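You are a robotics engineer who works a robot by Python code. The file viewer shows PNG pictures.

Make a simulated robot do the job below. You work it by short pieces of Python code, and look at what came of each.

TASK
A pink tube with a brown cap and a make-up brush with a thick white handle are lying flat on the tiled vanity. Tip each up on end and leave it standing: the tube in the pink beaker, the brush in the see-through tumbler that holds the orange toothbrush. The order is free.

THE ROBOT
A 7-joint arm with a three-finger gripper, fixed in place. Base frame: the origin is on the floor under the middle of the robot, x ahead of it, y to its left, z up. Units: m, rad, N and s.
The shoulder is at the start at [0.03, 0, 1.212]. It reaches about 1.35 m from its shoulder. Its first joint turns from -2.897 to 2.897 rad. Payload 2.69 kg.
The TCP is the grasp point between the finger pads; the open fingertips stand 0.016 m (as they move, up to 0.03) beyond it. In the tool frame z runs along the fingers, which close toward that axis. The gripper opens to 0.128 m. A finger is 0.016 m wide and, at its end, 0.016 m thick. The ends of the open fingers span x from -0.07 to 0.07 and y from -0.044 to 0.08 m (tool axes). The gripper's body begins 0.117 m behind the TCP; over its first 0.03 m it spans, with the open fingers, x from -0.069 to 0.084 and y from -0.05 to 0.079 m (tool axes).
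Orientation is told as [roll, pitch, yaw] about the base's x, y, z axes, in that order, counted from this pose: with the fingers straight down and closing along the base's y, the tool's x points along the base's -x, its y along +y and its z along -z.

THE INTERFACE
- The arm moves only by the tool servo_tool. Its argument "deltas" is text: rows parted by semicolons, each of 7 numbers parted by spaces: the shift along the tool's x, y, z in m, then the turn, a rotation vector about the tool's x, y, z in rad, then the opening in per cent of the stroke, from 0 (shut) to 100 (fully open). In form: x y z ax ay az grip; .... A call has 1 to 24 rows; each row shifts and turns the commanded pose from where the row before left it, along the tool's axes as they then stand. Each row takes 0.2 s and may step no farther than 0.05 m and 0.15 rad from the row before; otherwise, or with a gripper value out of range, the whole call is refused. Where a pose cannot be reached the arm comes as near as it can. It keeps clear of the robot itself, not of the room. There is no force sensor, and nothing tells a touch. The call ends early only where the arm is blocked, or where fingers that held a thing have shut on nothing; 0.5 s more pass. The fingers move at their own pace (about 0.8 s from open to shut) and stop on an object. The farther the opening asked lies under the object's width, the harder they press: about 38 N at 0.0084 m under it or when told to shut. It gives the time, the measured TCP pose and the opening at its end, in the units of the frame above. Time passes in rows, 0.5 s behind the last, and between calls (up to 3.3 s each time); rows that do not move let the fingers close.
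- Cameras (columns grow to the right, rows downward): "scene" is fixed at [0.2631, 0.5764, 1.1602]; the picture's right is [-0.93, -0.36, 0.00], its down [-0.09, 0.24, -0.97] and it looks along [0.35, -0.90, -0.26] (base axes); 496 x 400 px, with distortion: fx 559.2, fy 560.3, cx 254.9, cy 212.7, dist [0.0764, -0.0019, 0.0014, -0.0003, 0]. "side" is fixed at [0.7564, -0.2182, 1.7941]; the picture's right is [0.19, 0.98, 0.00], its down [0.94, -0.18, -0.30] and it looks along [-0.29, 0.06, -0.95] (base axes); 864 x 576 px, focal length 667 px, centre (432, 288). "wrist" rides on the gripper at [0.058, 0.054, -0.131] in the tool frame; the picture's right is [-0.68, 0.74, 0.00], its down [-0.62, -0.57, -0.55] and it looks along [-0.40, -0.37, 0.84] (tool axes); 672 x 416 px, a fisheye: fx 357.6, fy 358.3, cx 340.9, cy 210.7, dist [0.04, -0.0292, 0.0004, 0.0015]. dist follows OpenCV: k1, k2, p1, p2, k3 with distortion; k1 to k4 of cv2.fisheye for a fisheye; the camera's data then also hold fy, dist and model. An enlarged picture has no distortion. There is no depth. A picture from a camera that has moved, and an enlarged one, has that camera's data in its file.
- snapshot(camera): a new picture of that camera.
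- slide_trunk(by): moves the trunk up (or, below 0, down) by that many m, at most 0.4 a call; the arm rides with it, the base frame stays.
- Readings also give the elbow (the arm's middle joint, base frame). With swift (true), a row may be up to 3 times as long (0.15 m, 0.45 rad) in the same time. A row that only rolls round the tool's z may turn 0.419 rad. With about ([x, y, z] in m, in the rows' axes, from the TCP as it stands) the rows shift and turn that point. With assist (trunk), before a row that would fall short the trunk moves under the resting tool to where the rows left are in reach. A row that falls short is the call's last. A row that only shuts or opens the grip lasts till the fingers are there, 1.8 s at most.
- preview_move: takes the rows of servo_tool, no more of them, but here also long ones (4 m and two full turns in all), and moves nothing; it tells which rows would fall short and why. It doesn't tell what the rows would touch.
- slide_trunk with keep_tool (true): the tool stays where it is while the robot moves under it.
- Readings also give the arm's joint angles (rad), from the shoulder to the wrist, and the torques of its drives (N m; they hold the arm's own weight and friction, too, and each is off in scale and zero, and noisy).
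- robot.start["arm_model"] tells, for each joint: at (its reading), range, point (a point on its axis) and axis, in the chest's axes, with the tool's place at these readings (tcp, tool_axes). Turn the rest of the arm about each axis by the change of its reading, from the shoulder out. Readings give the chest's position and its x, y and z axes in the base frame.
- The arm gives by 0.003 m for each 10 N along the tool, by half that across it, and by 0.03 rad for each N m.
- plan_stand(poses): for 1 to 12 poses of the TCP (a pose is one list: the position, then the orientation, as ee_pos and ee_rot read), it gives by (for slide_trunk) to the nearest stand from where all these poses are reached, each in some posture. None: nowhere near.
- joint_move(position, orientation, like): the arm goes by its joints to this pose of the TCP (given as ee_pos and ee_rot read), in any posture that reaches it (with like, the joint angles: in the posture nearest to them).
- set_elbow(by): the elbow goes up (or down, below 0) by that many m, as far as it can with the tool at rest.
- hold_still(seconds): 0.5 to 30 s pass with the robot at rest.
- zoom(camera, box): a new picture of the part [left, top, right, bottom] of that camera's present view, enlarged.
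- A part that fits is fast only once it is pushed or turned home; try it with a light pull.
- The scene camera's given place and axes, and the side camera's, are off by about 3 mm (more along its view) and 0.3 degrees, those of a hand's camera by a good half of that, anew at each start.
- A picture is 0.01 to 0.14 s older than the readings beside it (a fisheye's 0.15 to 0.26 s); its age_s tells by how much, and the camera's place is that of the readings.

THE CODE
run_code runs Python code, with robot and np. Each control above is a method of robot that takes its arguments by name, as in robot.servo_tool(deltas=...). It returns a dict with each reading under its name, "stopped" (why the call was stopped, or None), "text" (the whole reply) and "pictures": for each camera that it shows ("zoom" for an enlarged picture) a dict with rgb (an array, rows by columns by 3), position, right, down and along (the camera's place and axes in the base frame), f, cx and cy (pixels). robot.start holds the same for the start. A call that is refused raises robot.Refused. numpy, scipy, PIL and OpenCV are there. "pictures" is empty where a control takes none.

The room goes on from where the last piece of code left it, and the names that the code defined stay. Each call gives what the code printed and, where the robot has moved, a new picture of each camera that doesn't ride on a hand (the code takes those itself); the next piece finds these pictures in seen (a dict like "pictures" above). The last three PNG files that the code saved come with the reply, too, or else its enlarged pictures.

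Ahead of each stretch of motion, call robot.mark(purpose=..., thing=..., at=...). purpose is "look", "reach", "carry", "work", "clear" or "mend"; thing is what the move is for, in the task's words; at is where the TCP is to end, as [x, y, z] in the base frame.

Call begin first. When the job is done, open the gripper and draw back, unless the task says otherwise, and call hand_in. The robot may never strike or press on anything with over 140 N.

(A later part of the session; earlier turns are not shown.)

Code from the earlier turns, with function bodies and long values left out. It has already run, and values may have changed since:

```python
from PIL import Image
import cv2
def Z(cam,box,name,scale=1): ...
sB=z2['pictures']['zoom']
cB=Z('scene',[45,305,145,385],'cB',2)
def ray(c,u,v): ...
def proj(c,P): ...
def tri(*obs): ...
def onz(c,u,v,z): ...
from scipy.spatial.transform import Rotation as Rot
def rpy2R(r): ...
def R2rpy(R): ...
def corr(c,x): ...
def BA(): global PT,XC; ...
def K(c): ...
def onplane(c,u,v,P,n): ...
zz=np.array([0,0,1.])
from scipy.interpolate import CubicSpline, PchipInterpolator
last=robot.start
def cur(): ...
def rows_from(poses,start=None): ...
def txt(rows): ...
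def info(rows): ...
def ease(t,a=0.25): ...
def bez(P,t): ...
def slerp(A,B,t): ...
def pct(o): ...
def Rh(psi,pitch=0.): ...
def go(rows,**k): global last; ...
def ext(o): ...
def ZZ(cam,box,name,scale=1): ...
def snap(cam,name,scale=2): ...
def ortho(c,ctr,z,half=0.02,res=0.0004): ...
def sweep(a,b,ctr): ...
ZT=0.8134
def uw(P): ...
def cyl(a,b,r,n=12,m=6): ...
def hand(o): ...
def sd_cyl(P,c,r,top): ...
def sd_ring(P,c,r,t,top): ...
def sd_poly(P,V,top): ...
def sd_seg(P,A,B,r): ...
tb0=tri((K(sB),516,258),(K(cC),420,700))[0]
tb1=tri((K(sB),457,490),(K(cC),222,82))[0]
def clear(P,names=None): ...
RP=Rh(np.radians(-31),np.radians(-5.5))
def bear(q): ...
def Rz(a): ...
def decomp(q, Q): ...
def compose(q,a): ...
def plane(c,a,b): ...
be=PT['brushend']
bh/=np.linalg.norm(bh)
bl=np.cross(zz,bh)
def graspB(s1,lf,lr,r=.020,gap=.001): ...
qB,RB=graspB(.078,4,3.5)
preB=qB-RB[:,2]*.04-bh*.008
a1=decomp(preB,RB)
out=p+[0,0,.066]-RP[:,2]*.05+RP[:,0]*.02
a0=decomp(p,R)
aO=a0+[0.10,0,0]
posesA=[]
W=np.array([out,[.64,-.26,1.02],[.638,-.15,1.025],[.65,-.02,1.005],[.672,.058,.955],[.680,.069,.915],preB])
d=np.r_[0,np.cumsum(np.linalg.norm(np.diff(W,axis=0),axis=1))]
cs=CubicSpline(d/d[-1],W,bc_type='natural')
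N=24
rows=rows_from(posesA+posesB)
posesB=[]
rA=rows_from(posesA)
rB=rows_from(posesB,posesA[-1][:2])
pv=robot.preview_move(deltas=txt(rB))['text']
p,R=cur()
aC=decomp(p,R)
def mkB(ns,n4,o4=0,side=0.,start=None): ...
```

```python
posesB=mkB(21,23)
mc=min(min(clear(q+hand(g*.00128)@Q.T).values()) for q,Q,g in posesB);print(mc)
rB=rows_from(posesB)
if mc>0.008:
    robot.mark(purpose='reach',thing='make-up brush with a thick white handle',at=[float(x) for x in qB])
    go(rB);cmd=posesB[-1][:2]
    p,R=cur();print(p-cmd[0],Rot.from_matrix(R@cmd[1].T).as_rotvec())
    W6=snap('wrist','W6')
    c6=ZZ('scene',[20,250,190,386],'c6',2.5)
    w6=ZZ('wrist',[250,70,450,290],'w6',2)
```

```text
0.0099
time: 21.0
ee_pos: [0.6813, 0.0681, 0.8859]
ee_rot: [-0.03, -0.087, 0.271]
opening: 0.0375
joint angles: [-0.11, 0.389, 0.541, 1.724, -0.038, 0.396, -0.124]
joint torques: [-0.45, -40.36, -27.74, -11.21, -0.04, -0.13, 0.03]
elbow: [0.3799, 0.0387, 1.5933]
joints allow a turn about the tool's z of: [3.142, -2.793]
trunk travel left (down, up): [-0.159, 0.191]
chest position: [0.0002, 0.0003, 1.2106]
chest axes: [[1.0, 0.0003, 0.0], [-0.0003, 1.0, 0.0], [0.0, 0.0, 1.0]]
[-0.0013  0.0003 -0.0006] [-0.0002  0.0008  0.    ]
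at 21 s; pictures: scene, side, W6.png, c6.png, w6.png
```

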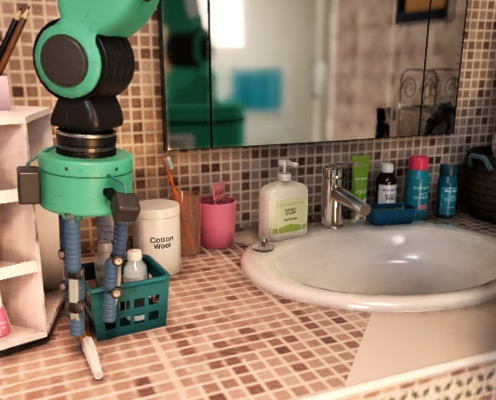

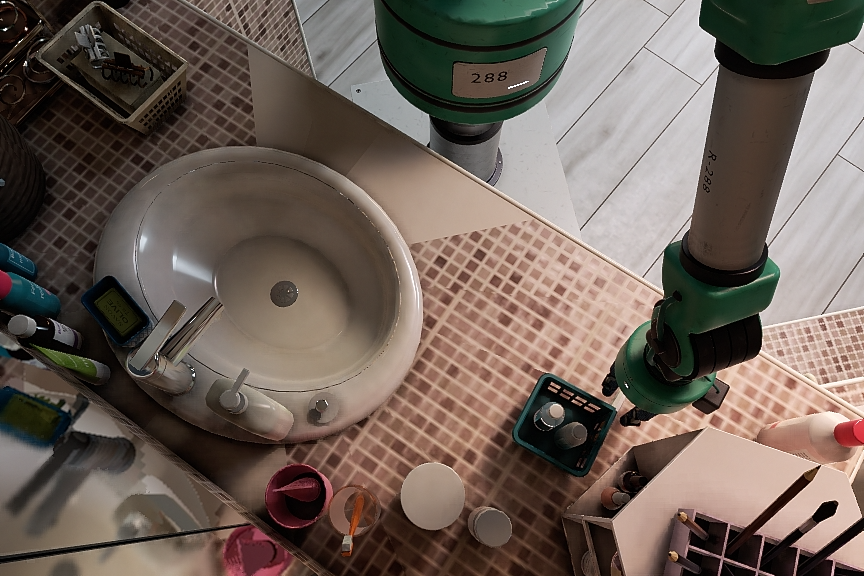

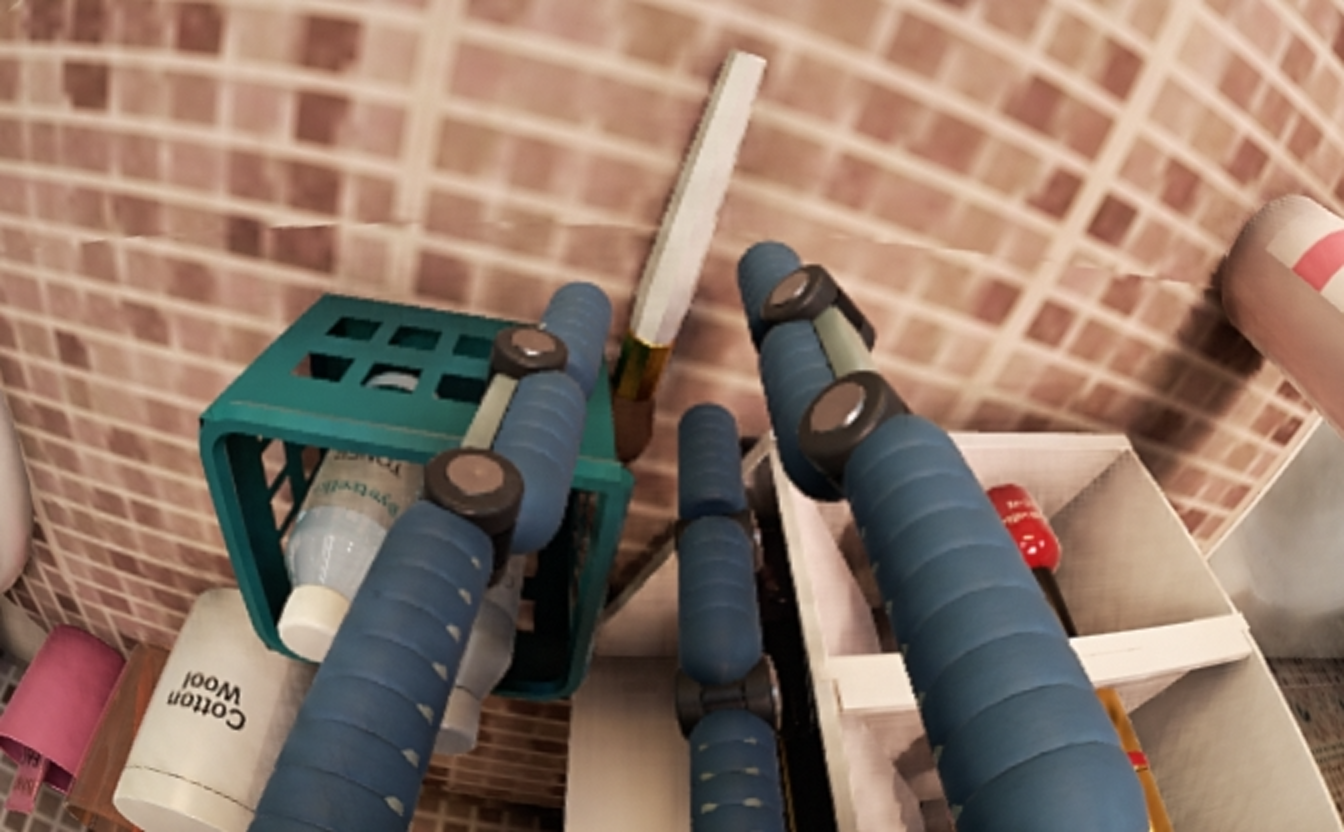

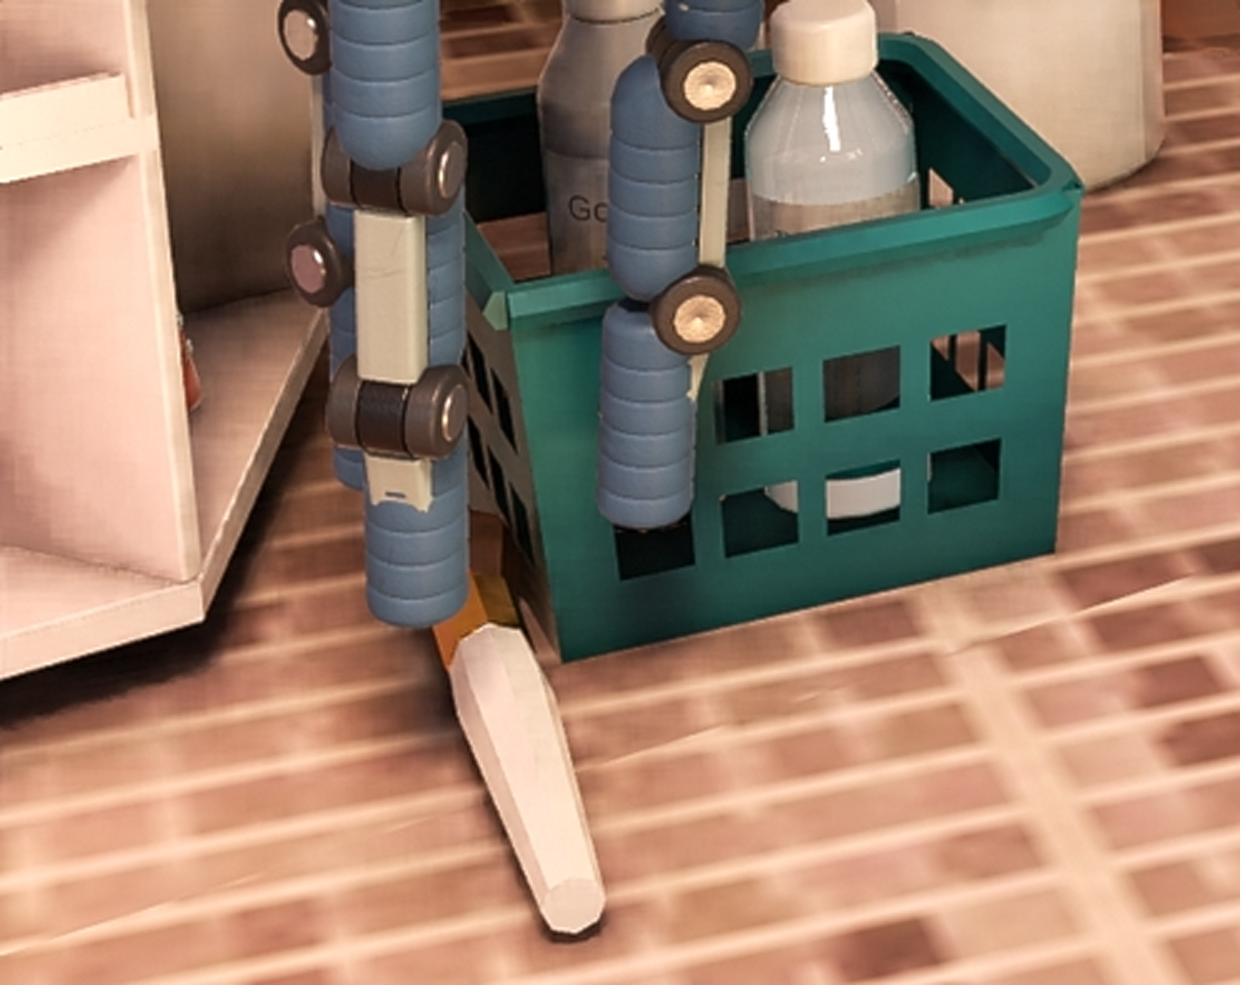

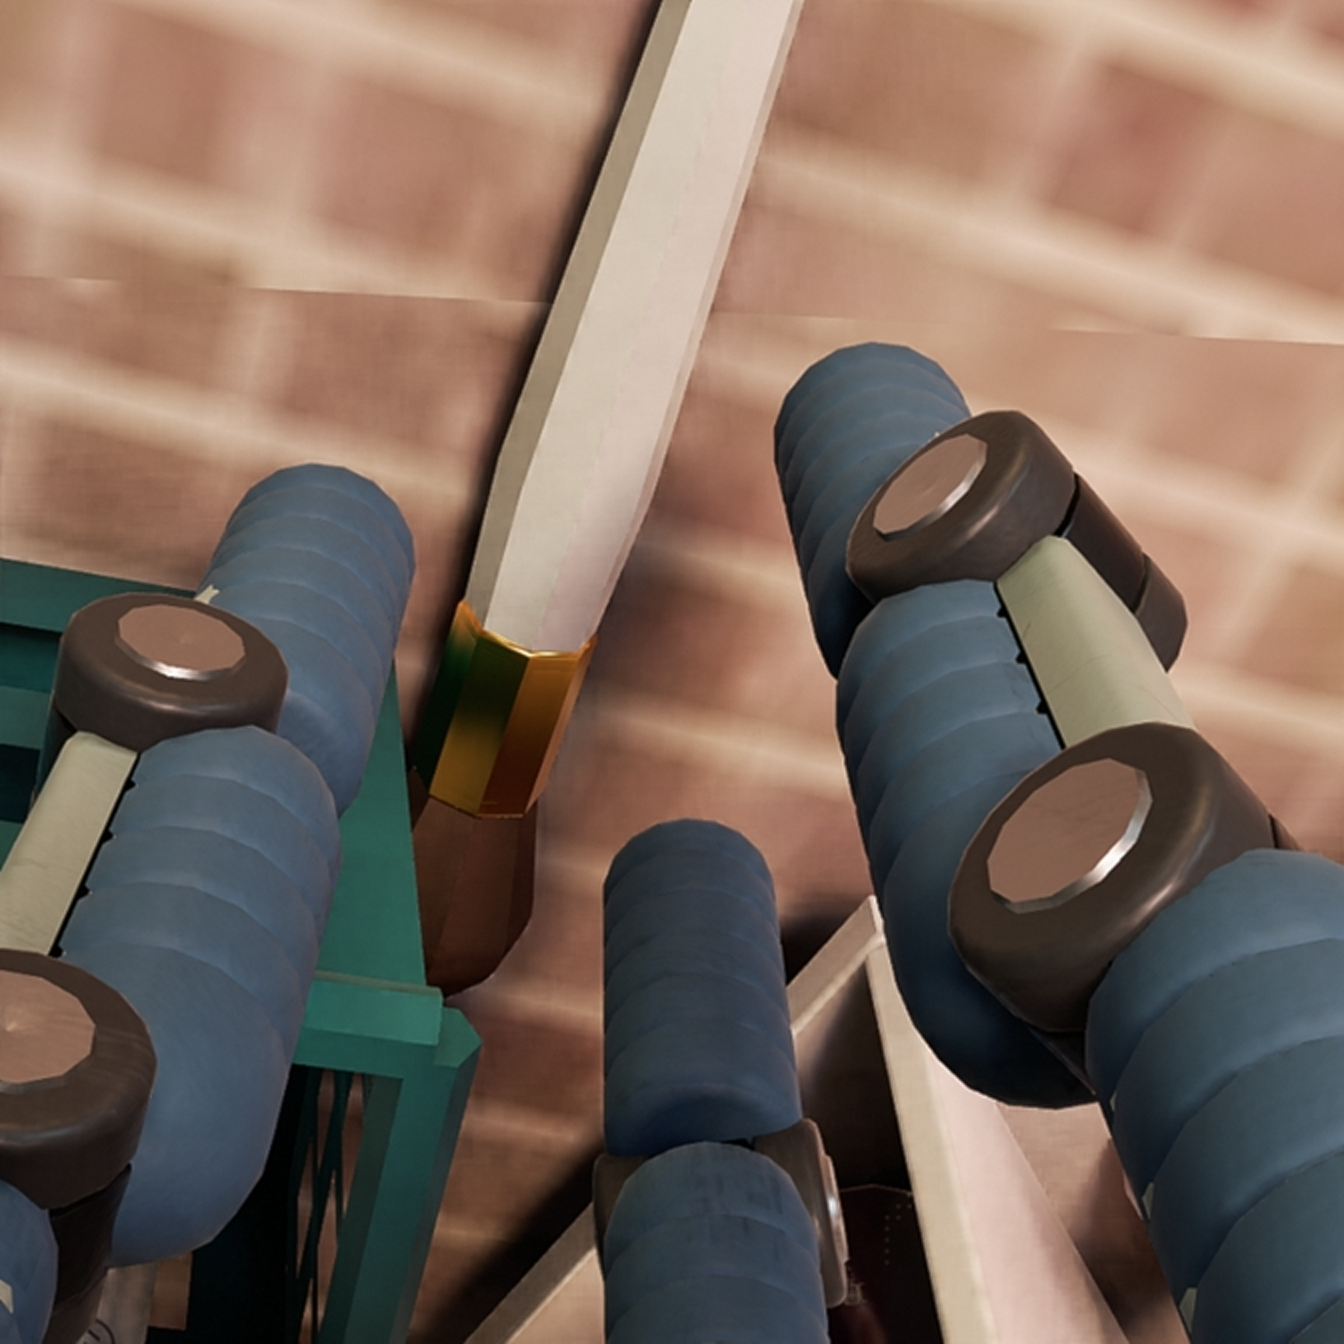

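```python
print('proj end',proj(K(W6),be),'bask',proj(K(w6),PT['bask_fl']),proj(K(W6),PT['bask_fr']),'org',proj(K(w6),PT['org_b1']))
for n,c,u,v in [('end',W6,747,60),('a',w6,732,0),('max',w6,575,483),('h/f',w6,530,618),('f/b',w6,477,787),('bmax',w6,452,900),('tip',w6,432,985)]:
    P=onz(K(c),u,v,.8213);print(n,P,round((P-be)@bh,4),round((P-be)@bl,4))
print('h/f top',tri((K(w6),529,655),(K(cB),417,309)))
print('f/b top',tri((K(w6),477,816),(K(cB),393,239)))
# toothbrush profile
for (a,b) in [((503,266),(527,266)),((492,290),(526,295)),((481,335),(514,340)),((470,400),(490,403))]:
    m=((a[0]+b[0])/2,(a[1]+b[1])/2);o,d=ray(K(sB),*m);A=np.stack([tb1-tb0,-d],1);s,t=np.linalg.lstsq(A,o-tb0,rcond=None)[0]
    print(o+d*t-PT['tumbler']*[1,1,0],round(np.linalg.norm(ray(K(sB),*a)[1]-ray(K(sB),*b)[1])*t,4))
print(tb0-PT['tumbler']*[1,1,0],tb1-PT['tumbler']*[1,1,0])
sU=ZZ('side',[315,475,400,565],'sU',1.5)
cU=ZZ('scene',[140,150,250,262],'cU',2.5)
```

```text
proj end [[731.9656  44.3979]] bask [[ 388.5293 1020.6045]] [[180.9707 417.0503]] org [[839.5192 924.6833]]
end [0.6407 0.1146 0.8213] 0.0027 0.0049
a [0.6553 0.1001 0.8213] 0.0233 0.0049
max [0.69   0.0661 0.8213] 0.0719 0.005
h/f [0.7017 0.0545 0.8213] 0.0884 0.0049
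f/b [0.7181 0.0386 0.8213] 0.1112 0.0051
bmax [0.7309 0.028  0.8213] 0.1277 0.0065
tip [0.7411 0.0192 0.8213] 0.1412 0.0075
h/f top (array([0.6986, 0.054 , 0.8302]), array([0.0021, 0.0021]))
f/b top (array([0.7135, 0.0395, 0.8307]), array([0.0021, 0.0021]))
[-0.0156  0.002   0.8267] 0.0084
[-0.007   0.001   0.8504] 0.0117
[ 0.0065 -0.0009  0.888 ] 0.0109
[ 0.0237 -0.0038  0.9363] 0.0062
[-0.0177  0.0025  0.8205] [ 0.0448 -0.0065  0.9947]
at 21 s; pictures: sU.png, cU.png
```

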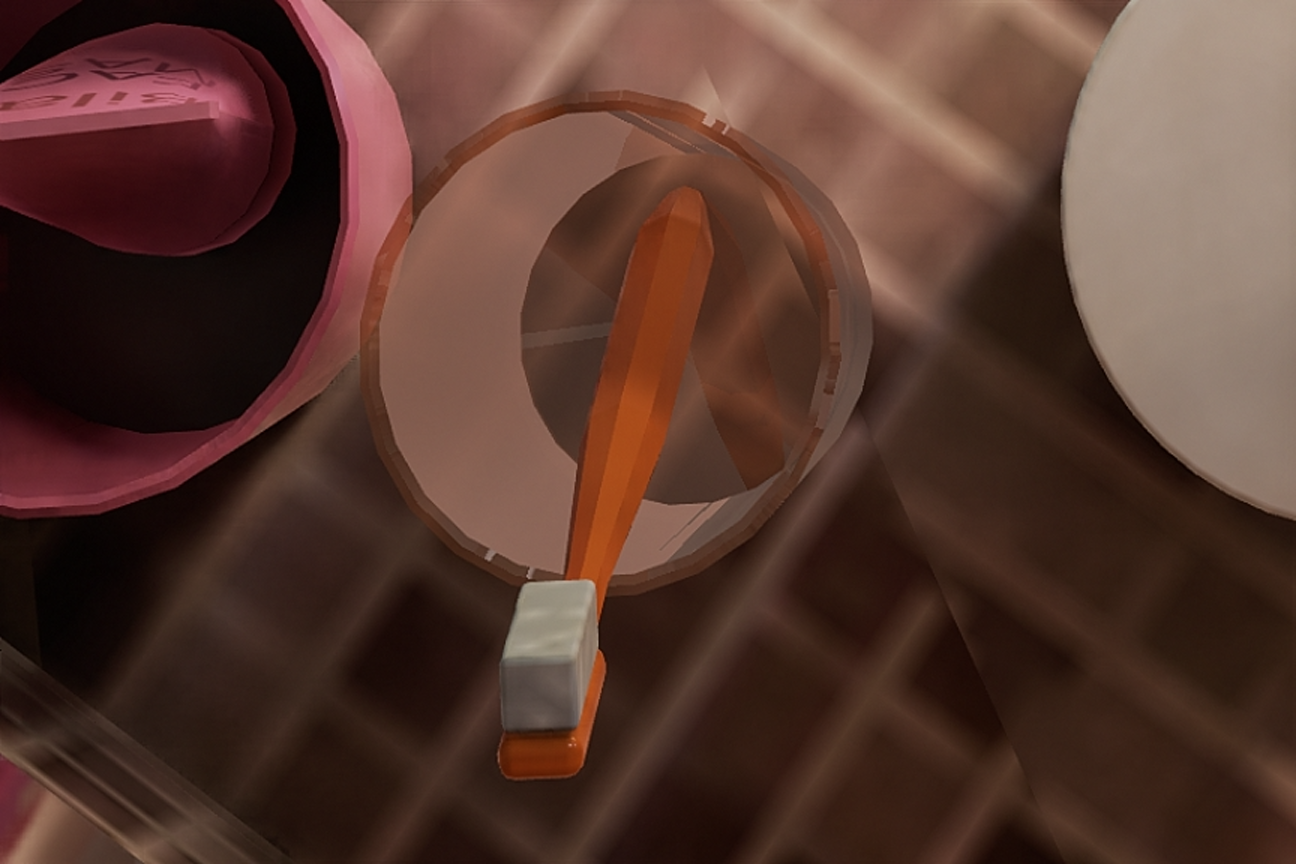

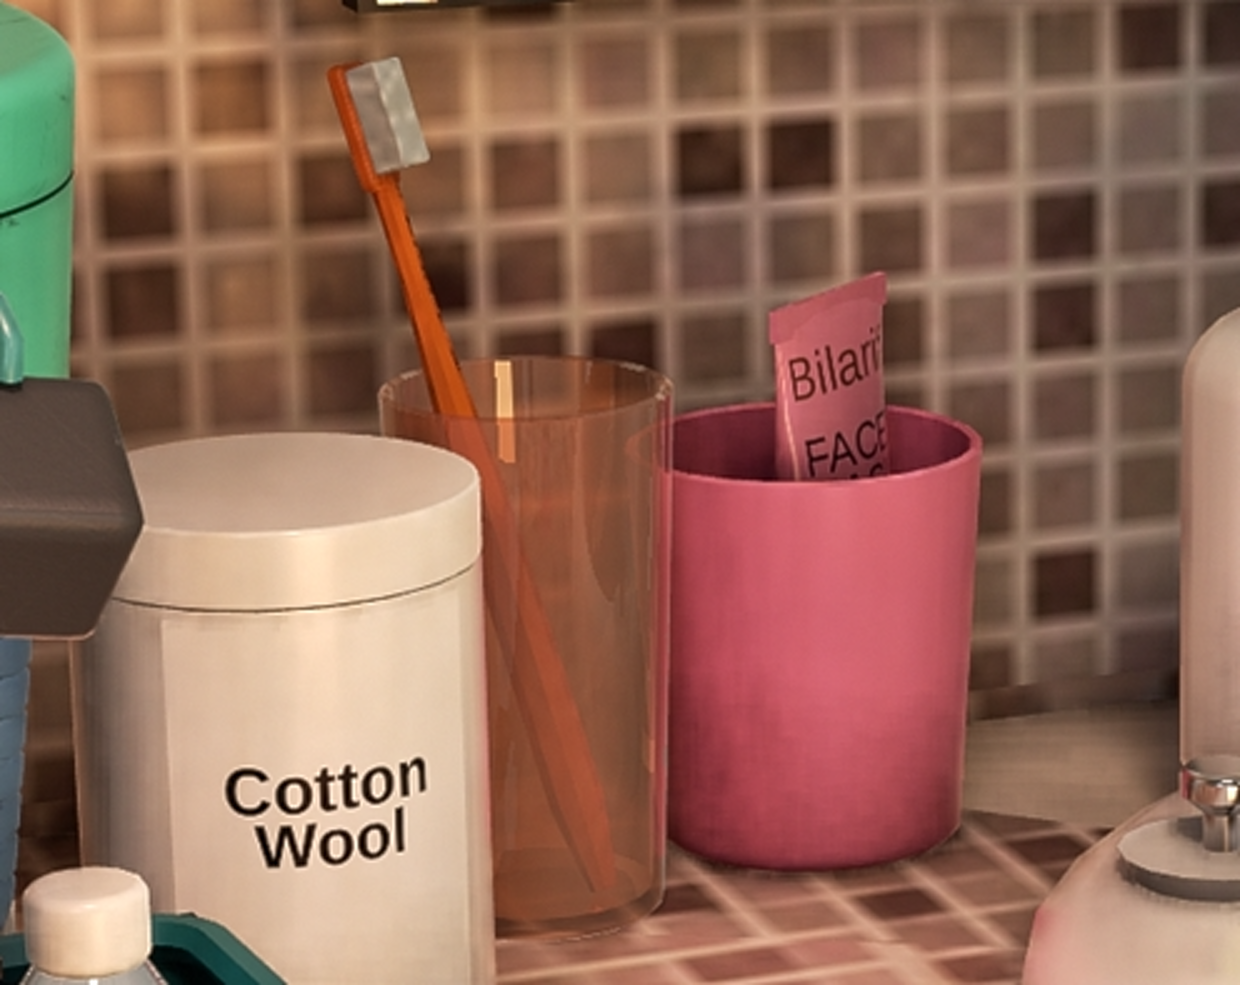

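```python
p,R=cur();o=last['opening'];r=o/2+.008
FL=np.array([[0,r,ext(o)],[.866*r,-.5*r,ext(o)],[-.866*r,-.5*r,ext(o)]])
F6=p+FL@R.T
print(proj(K(c6),F6),proj(K(w6),F6),c6['f'])
print('cam pos from pic',W6['position'],'from pose',p+R@[.058,.054,-.131], W6['along'],R@[-.40,-.37,.84])
for (u,v),P in zip([(417,604),(645,508)],F6):
    X=onplane(K(c6),u,v,P,bh);print((X-P)@bl,(X-P)[2])
def overlay(c,P,name,col=(255,255,0)):
    im=c['rgb'].copy()
    for u,v in proj(K(c),P):
        if abs(u)<5000 and abs(v)<5000: cv2.circle(im,(int(round(u)),int(round(v))),2,col,-1)
    Image.fromarray(im).save(name+'.png')
Hh=hand(o);Hh=Hh[Hh[:,2]>-.07]
ring=np.concatenate([cyl(f,f-zz*.03,.008,n=16,m=2) for f in FL])
overlay(c6,p+ring@R.T,'o1');overlay(w6,p+ring@R.T,'o2')
s6=ZZ('side',[570,310,760,440],'s6',1.5);overlay(s6,p+cyl([0,0,-.123],[0,0,-.18],.05,n=48,m=2)@R.T,'s6')
```

```text
[[418.63   608.0707]
 [645.0136 511.2967]
 [383.1915 477.4299]] [[809.7002 404.9761]
 [264.4995 523.8093]
 [638.2264 862.7268]] 4092.25
cam pos from pic [0.6005 0.1063 1.0099] from pose [0.5993 0.1054 1.0097] [ 0.5642 -0.2532 -0.7859] [ 0.5591 -0.2547 -0.7906]
0.00019594407557743836 0.0007620392222952299
-3.680433258705493e-05 0.0006057774061205556
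at 21 s; pictures: o1.png, o2.png, s6.png
```

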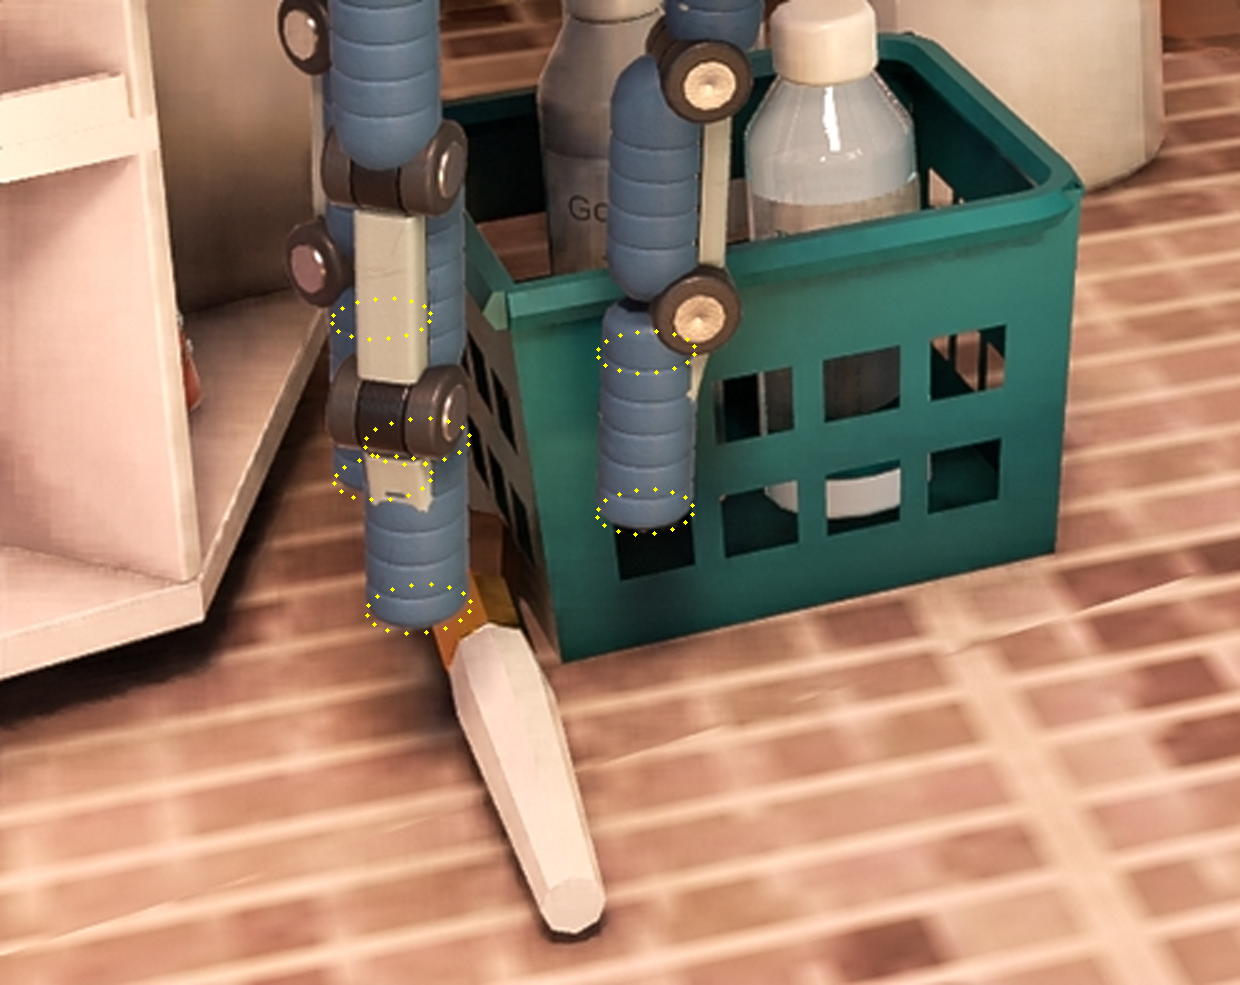

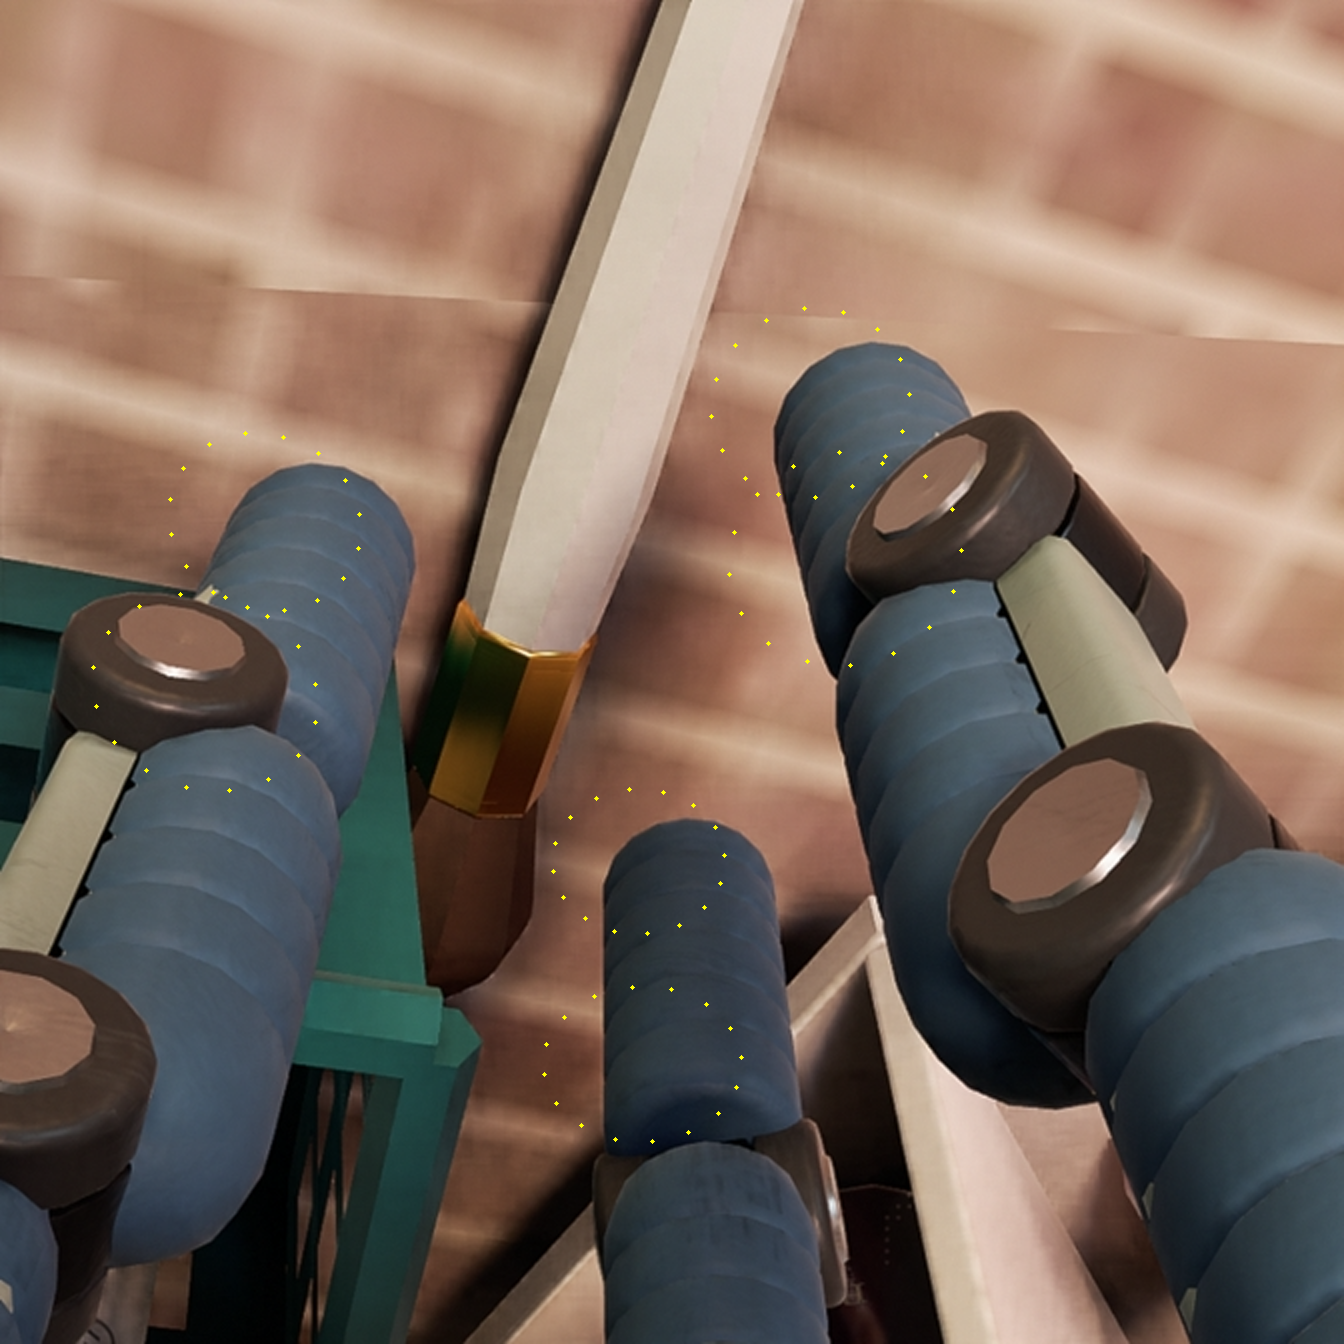

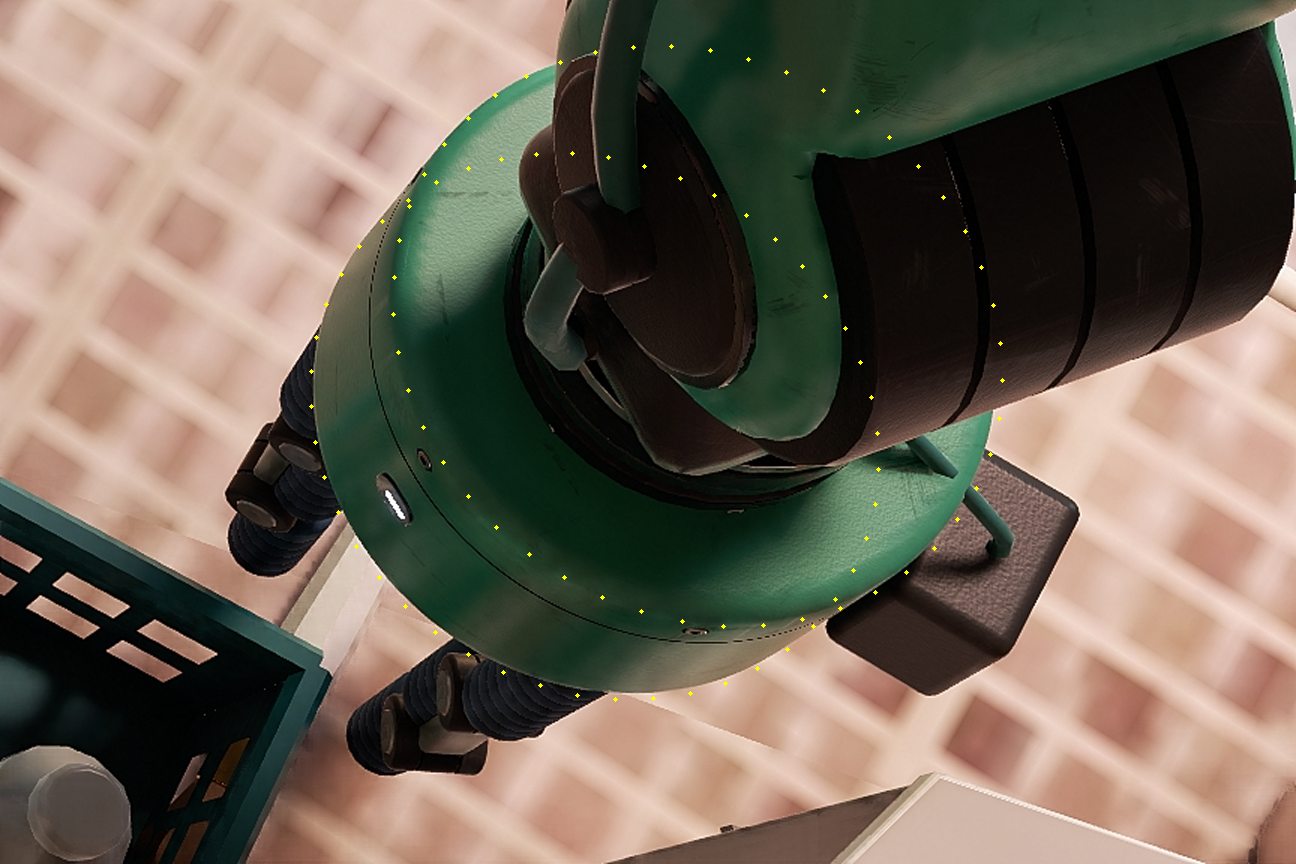

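```python
qB,RB=graspB(.0795,3,2.5,r=.021,gap=.0002)
for o in (.0375,.026): print(clear(qB+hand(o)@RB.T,['basket','org','table']))
print(qB,[(qB+RB@[.021*np.cos(a),.021*np.sin(a),.0293])[2].round(4)-ZT for a in np.radians([90,-30,210])])
eL=RB.T@(be-qB);dL=RB.T@bh;print(eL,dL)
SS=np.linspace(0,.144,37);RR=np.interp(SS,[0,.07,.086,.109,.126,.144],[.0046,.0083,.0072,.0074,.011,.007])
TC=PT['tumbler']*[1,1,0]
tt=np.linspace(0,1,60);TP=tb0+(tb1-tb0)*tt[:,None];TR=np.interp(TP[:,2],[.82,.827,.85,.888,.936,.97,.995],[.003,.0045,.006,.0057,.0035,.0035,.006])
def bclear(e,d):
    P=e+SS[:,None]*d
    ct=(np.linalg.norm(P[:,None]-TP[None],axis=2)-RR[:,None]-TR[None]).min()
    m=P[:,2]<.932
    cw=(np.interp(P[m,2],[.82,.93],[.0244,.0283])-np.linalg.norm((P[m]-TC)[:,:2],axis=1)-RR[m]).min() if m.any() else 1
    return ct,cw
def placeR(psi,d):
    # tool pose with brush direction d, tool z heading psi
    h=np.array([np.cos(psi),np.sin(psi),0]);h-=d*(h@d);h/=np.linalg.norm(h)
    zl=zz-dL*dL[2];zl/=np.linalg.norm(zl)
    return np.stack([d,h,np.cross(d,h)],1)@np.stack([dL,zl,np.cross(dL,zl)],1).T
ex=(tb1-tb0)*[1,1,0];ex/=np.linalg.norm(ex);ey=np.cross(zz,ex)
Hb=hand(.036);Hc=hand(.026)
res=[]
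for side in (1,-1):
  for lx in (-8,-4,0,4,8):
    best=None
    for ly in (-2,0,2):
      d=zz+ex*np.tan(np.radians(lx))+ey*side*np.tan(np.radians(ly));d/=np.linalg.norm(d)
      for x in np.arange(-.008,.0081,.002):
        for y in np.arange(.012,.0201,.001):
            e=TC+ex*x+ey*y*side+zz*.882
            c=np.array([bclear(e-zz*h,d) for h in np.linspace(0,.063,8)]).min(0)
            if best is None or c.min()>best[0]: best=(c.min(),ly,x,y,e,d)
    _,ly,x,y,e,d=best;print('side',side,'lx',lx,'ly',ly,round(x,3),round(y,3),'clr',round(best[0],4))
    for psi in (-35,-24,-12):
        Q=placeR(np.radians(psi),d);q=e-Q@eL
        cl=clear(q+Hb@Q.T);k=sorted(cl,key=cl.get)[:4];print('    ',psi,q,[(n,cl[n]) for n in k])
```

```text
{'basket': 0.0024, 'org': 0.0064, 'table': 0.0003}
{'basket': 0.0019, 'org': 0.0078, 'table': 0.0011}
[0.694  0.0611 0.8452] [np.float64(0.0020999999999999908), np.float64(0.0017000000000000348), np.float64(0.0040000000000000036)]
[0.0442 0.0662 0.0196] [-0.4983 -0.8654  0.0523]
side 1 lx -8 ly -2 0.004 0.017 clr 0.0023
     -35 [ 0.7352 -0.2836  0.9574] [('cotton', -0.0081), ('tumbler', 0.0017), ('table', 0.0104), ('sink', 0.0131)]
     -24 [ 0.7321 -0.2871  0.9569] [('sink', -0.0066), ('cotton', -0.0037), ('tumbler', 0.0013), ('table', 0.008)]
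     -12 [ 0.7295 -0.2915  0.9564] [('sink', -0.0183), ('tumbler', 0.0008), ('cotton', 0.0031), ('table', 0.0063)]
side 1 lx -4 ly -2 0.0 0.017 clr 0.0026
     -35 [ 0.7365 -0.2839  0.9592] [('cotton', -0.0071), ('tumbler', 0.0021), ('sink', 0.0131), ('tooth', 0.0206)]
     -24 [ 0.7334 -0.2874  0.9589] [('cotton', -0.0033), ('sink', -0.0018), ('tumbler', 0.0019), ('table', 0.0202)]
     -12 [ 0.7308 -0.2917  0.9586] [('sink', -0.0059), ('tumbler', 0.0016), ('cotton', 0.0035), ('plug', 0.0167)]
side 1 lx 0 ly 0 0.0 0.016 clr 0.0026
     -35 [ 0.7421 -0.283   0.9602] [('cotton', -0.0075), ('tumbler', 0.0018), ('sink', 0.0186), ('tooth', 0.0194)]
     -24 [ 0.7389 -0.2865  0.9602] [('cotton', -0.0043), ('tumbler', 0.0018), ('sink', 0.0069), ('tooth', 0.0216)]
     -12 [ 0.7364 -0.2909  0.9602] [('tumbler', 0.0017), ('cotton', 0.0022), ('sink', 0.0069), ('plug', 0.0176)]
side 1 lx 4 ly 0 -0.004 0.016 clr 0.0026
     -35 [ 0.7436 -0.2832  0.9614] [('cotton', -0.0076), ('tumbler', 0.0011), ('tooth', 0.0194), ('sink', 0.0257)]
     -24 [ 0.7404 -0.2867  0.9615] [('cotton', -0.0042), ('tumbler', 0.0016), ('sink', 0.0192), ('tooth', 0.0205)]
     -12 [ 0.7379 -0.2911  0.9617] [('tumbler', 0.0017), ('cotton', 0.0024), ('tooth', 0.0169), ('sink', 0.019)]
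side 1 lx 8 ly 0 -0.008 0.016 clr 0.0019
     -35 [ 0.7452 -0.2834  0.9621] [('cotton', -0.0072), ('tumbler', 0.0001), ('tooth', 0.0193), ('sink', 0.036)]
     -24 [ 0.742  -0.2869  0.9625] [('cotton', -0.0041), ('tumbler', 0.0004), ('tooth', 0.0192), ('sink', 0.0294)]
     -12 [ 0.7394 -0.2913  0.9627] [('tumbler', 0.0008), ('cotton', 0.0026), ('tooth', 0.0156), ('tube', 0.0283)]
side -1 lx -8 ly -2 0.004 0.017 clr 0.0023
     -35 [ 0.7312 -0.3121  0.9563] [('tumbler', -0.0139), ('sink', -0.0076), ('tooth', 0.0029), ('table', 0.006)]
     -24 [ 0.728  -0.3156  0.9561] [('sink', -0.0187), ('tumbler', -0.0117), ('table', 0.0059), ('tooth', 0.0064)]
     -12 [ 0.7255 -0.32    0.9559] [('sink', -0.0177), ('plug', -0.0154), ('tumbler', -0.0085), ('tube', 0.0062)]
side -1 lx -4 ly 0 0.004 0.016 clr 0.0026
     -35 [ 0.7361 -0.3145  0.9587] [('tumbler', -0.0132), ('sink', -0.002), ('tooth', -0.0005), ('tube', 0.0157)]
     -24 [ 0.733  -0.3179  0.9586] [('tumbler', -0.0133), ('sink', -0.0055), ('tooth', 0.0032), ('tube', 0.009)]
     -12 [ 0.7304 -0.3223  0.9584] [('tumbler', -0.0105), ('plug', -0.0067), ('sink', -0.0057), ('tooth', 0.0064)]
side -1 lx 0 ly 0 0.0 0.016 clr 0.0026
     -35 [ 0.7375 -0.3147  0.9602] [('tumbler', -0.0122), ('tooth', -0.0004), ('sink', 0.0071), ('cotton', 0.0166)]
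     -24 [ 0.7344 -0.3181  0.9602] [('tumbler', -0.0119), ('tooth', 0.0033), ('sink', 0.0069), ('tube', 0.0106)]
     -12 [ 0.7318 -0.3225  0.9602] [('tumbler', -0.009), ('plug', -0.0037), ('tooth', 0.0067), ('sink', 0.0069)]
side -1 lx 4 ly 0 -0.004 0.016 clr 0.0026
     -35 [ 0.739  -0.3149  0.9614] [('tumbler', -0.0114), ('tooth', -0.0004), ('cotton', 0.0171), ('tube', 0.0178)]
     -24 [ 0.7359 -0.3183  0.9615] [('tumbler', -0.0106), ('tooth', 0.0034), ('tube', 0.0122), ('sink', 0.019)]
     -12 [ 0.7333 -0.3227  0.9617] [('tumbler', -0.0076), ('plug', 0.0064), ('tooth', 0.007), ('tube', 0.0105)]
side -1 lx 8 ly 0 -0.008 0.016 clr 0.0019
     -35 [ 0.7406 -0.315   0.9621] [('tumbler', -0.0108), ('tooth', -0.0004), ('cotton', 0.0173), ('tube', 0.019)]
     -24 [ 0.7375 -0.3185  0.9625] [('tumbler', -0.0093), ('tooth', 0.0035), ('tube', 0.0137), ('cotton', 0.0276)]
     -12 [ 0.7349 -0.323   0.9627] [('tumbler', -0.0064), ('tooth', 0.0073), ('tube', 0.0121), ('plug', 0.0154)]
at 21 s; pictures: none, as the robot has not moved
```

```python
qB,RB=graspB(.0785,3,2.5,r=.021,gap=.0003)
p,R=cur();st=((p+cmd[0])/2,slerp(R,cmd[1],.5))
q1=qB+bl*.001
poses=[(st[0]+(q1-st[0])*t,slerp(st[1],RB,t),pct(o)) for t,o in [(.25,.038),(.65,.038),(.92,.038),(1,.038)]]+[(qB+bl*.0005,RB,pct(.028)),(qB+bl*.0005,RB,pct(.015)),(qB+bl*.0005,RB,pct(.015))]
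go(rows_from(poses,st));cmd=poses[-1][:2]
p,R=cur();print(p-cmd[0],Rot.from_matrix(R@cmd[1].T).as_rotvec())
W7=snap('wrist','W7')
c7=ZZ('scene',[20,250,190,386],'c7',2.5)
w7=ZZ('wrist',[250,70,450,290],'w7',1.5)
```

```text
time: 23.3
ee_pos: [0.6941, 0.0636, 0.8462]
ee_rot: [-0.023, -0.061, 0.27]
opening: 0.0248
joint angles: [-0.099, 0.473, 0.55, 1.662, -0.031, 0.394, -0.141]
joint torques: [-0.94, -41.63, -27.4, -10.16, 0.14, -0.02, -0.07]
elbow: [0.4122, 0.039, 1.5602]
joints allow a turn about the tool's z of: [3.142, -2.793]
trunk travel left (down, up): [-0.159, 0.191]
chest position: [0.0003, 0.0003, 1.2106]
chest axes: [[1.0, 0.0003, -0.0001], [-0.0003, 1.0, 0.0], [0.0001, 0.0, 1.0]]
[0.0005 0.0015 0.0009] [-0.0003  0.003  -0.0004]
at 23 s; pictures: scene, side, W7.png, c7.png, w7.png
```

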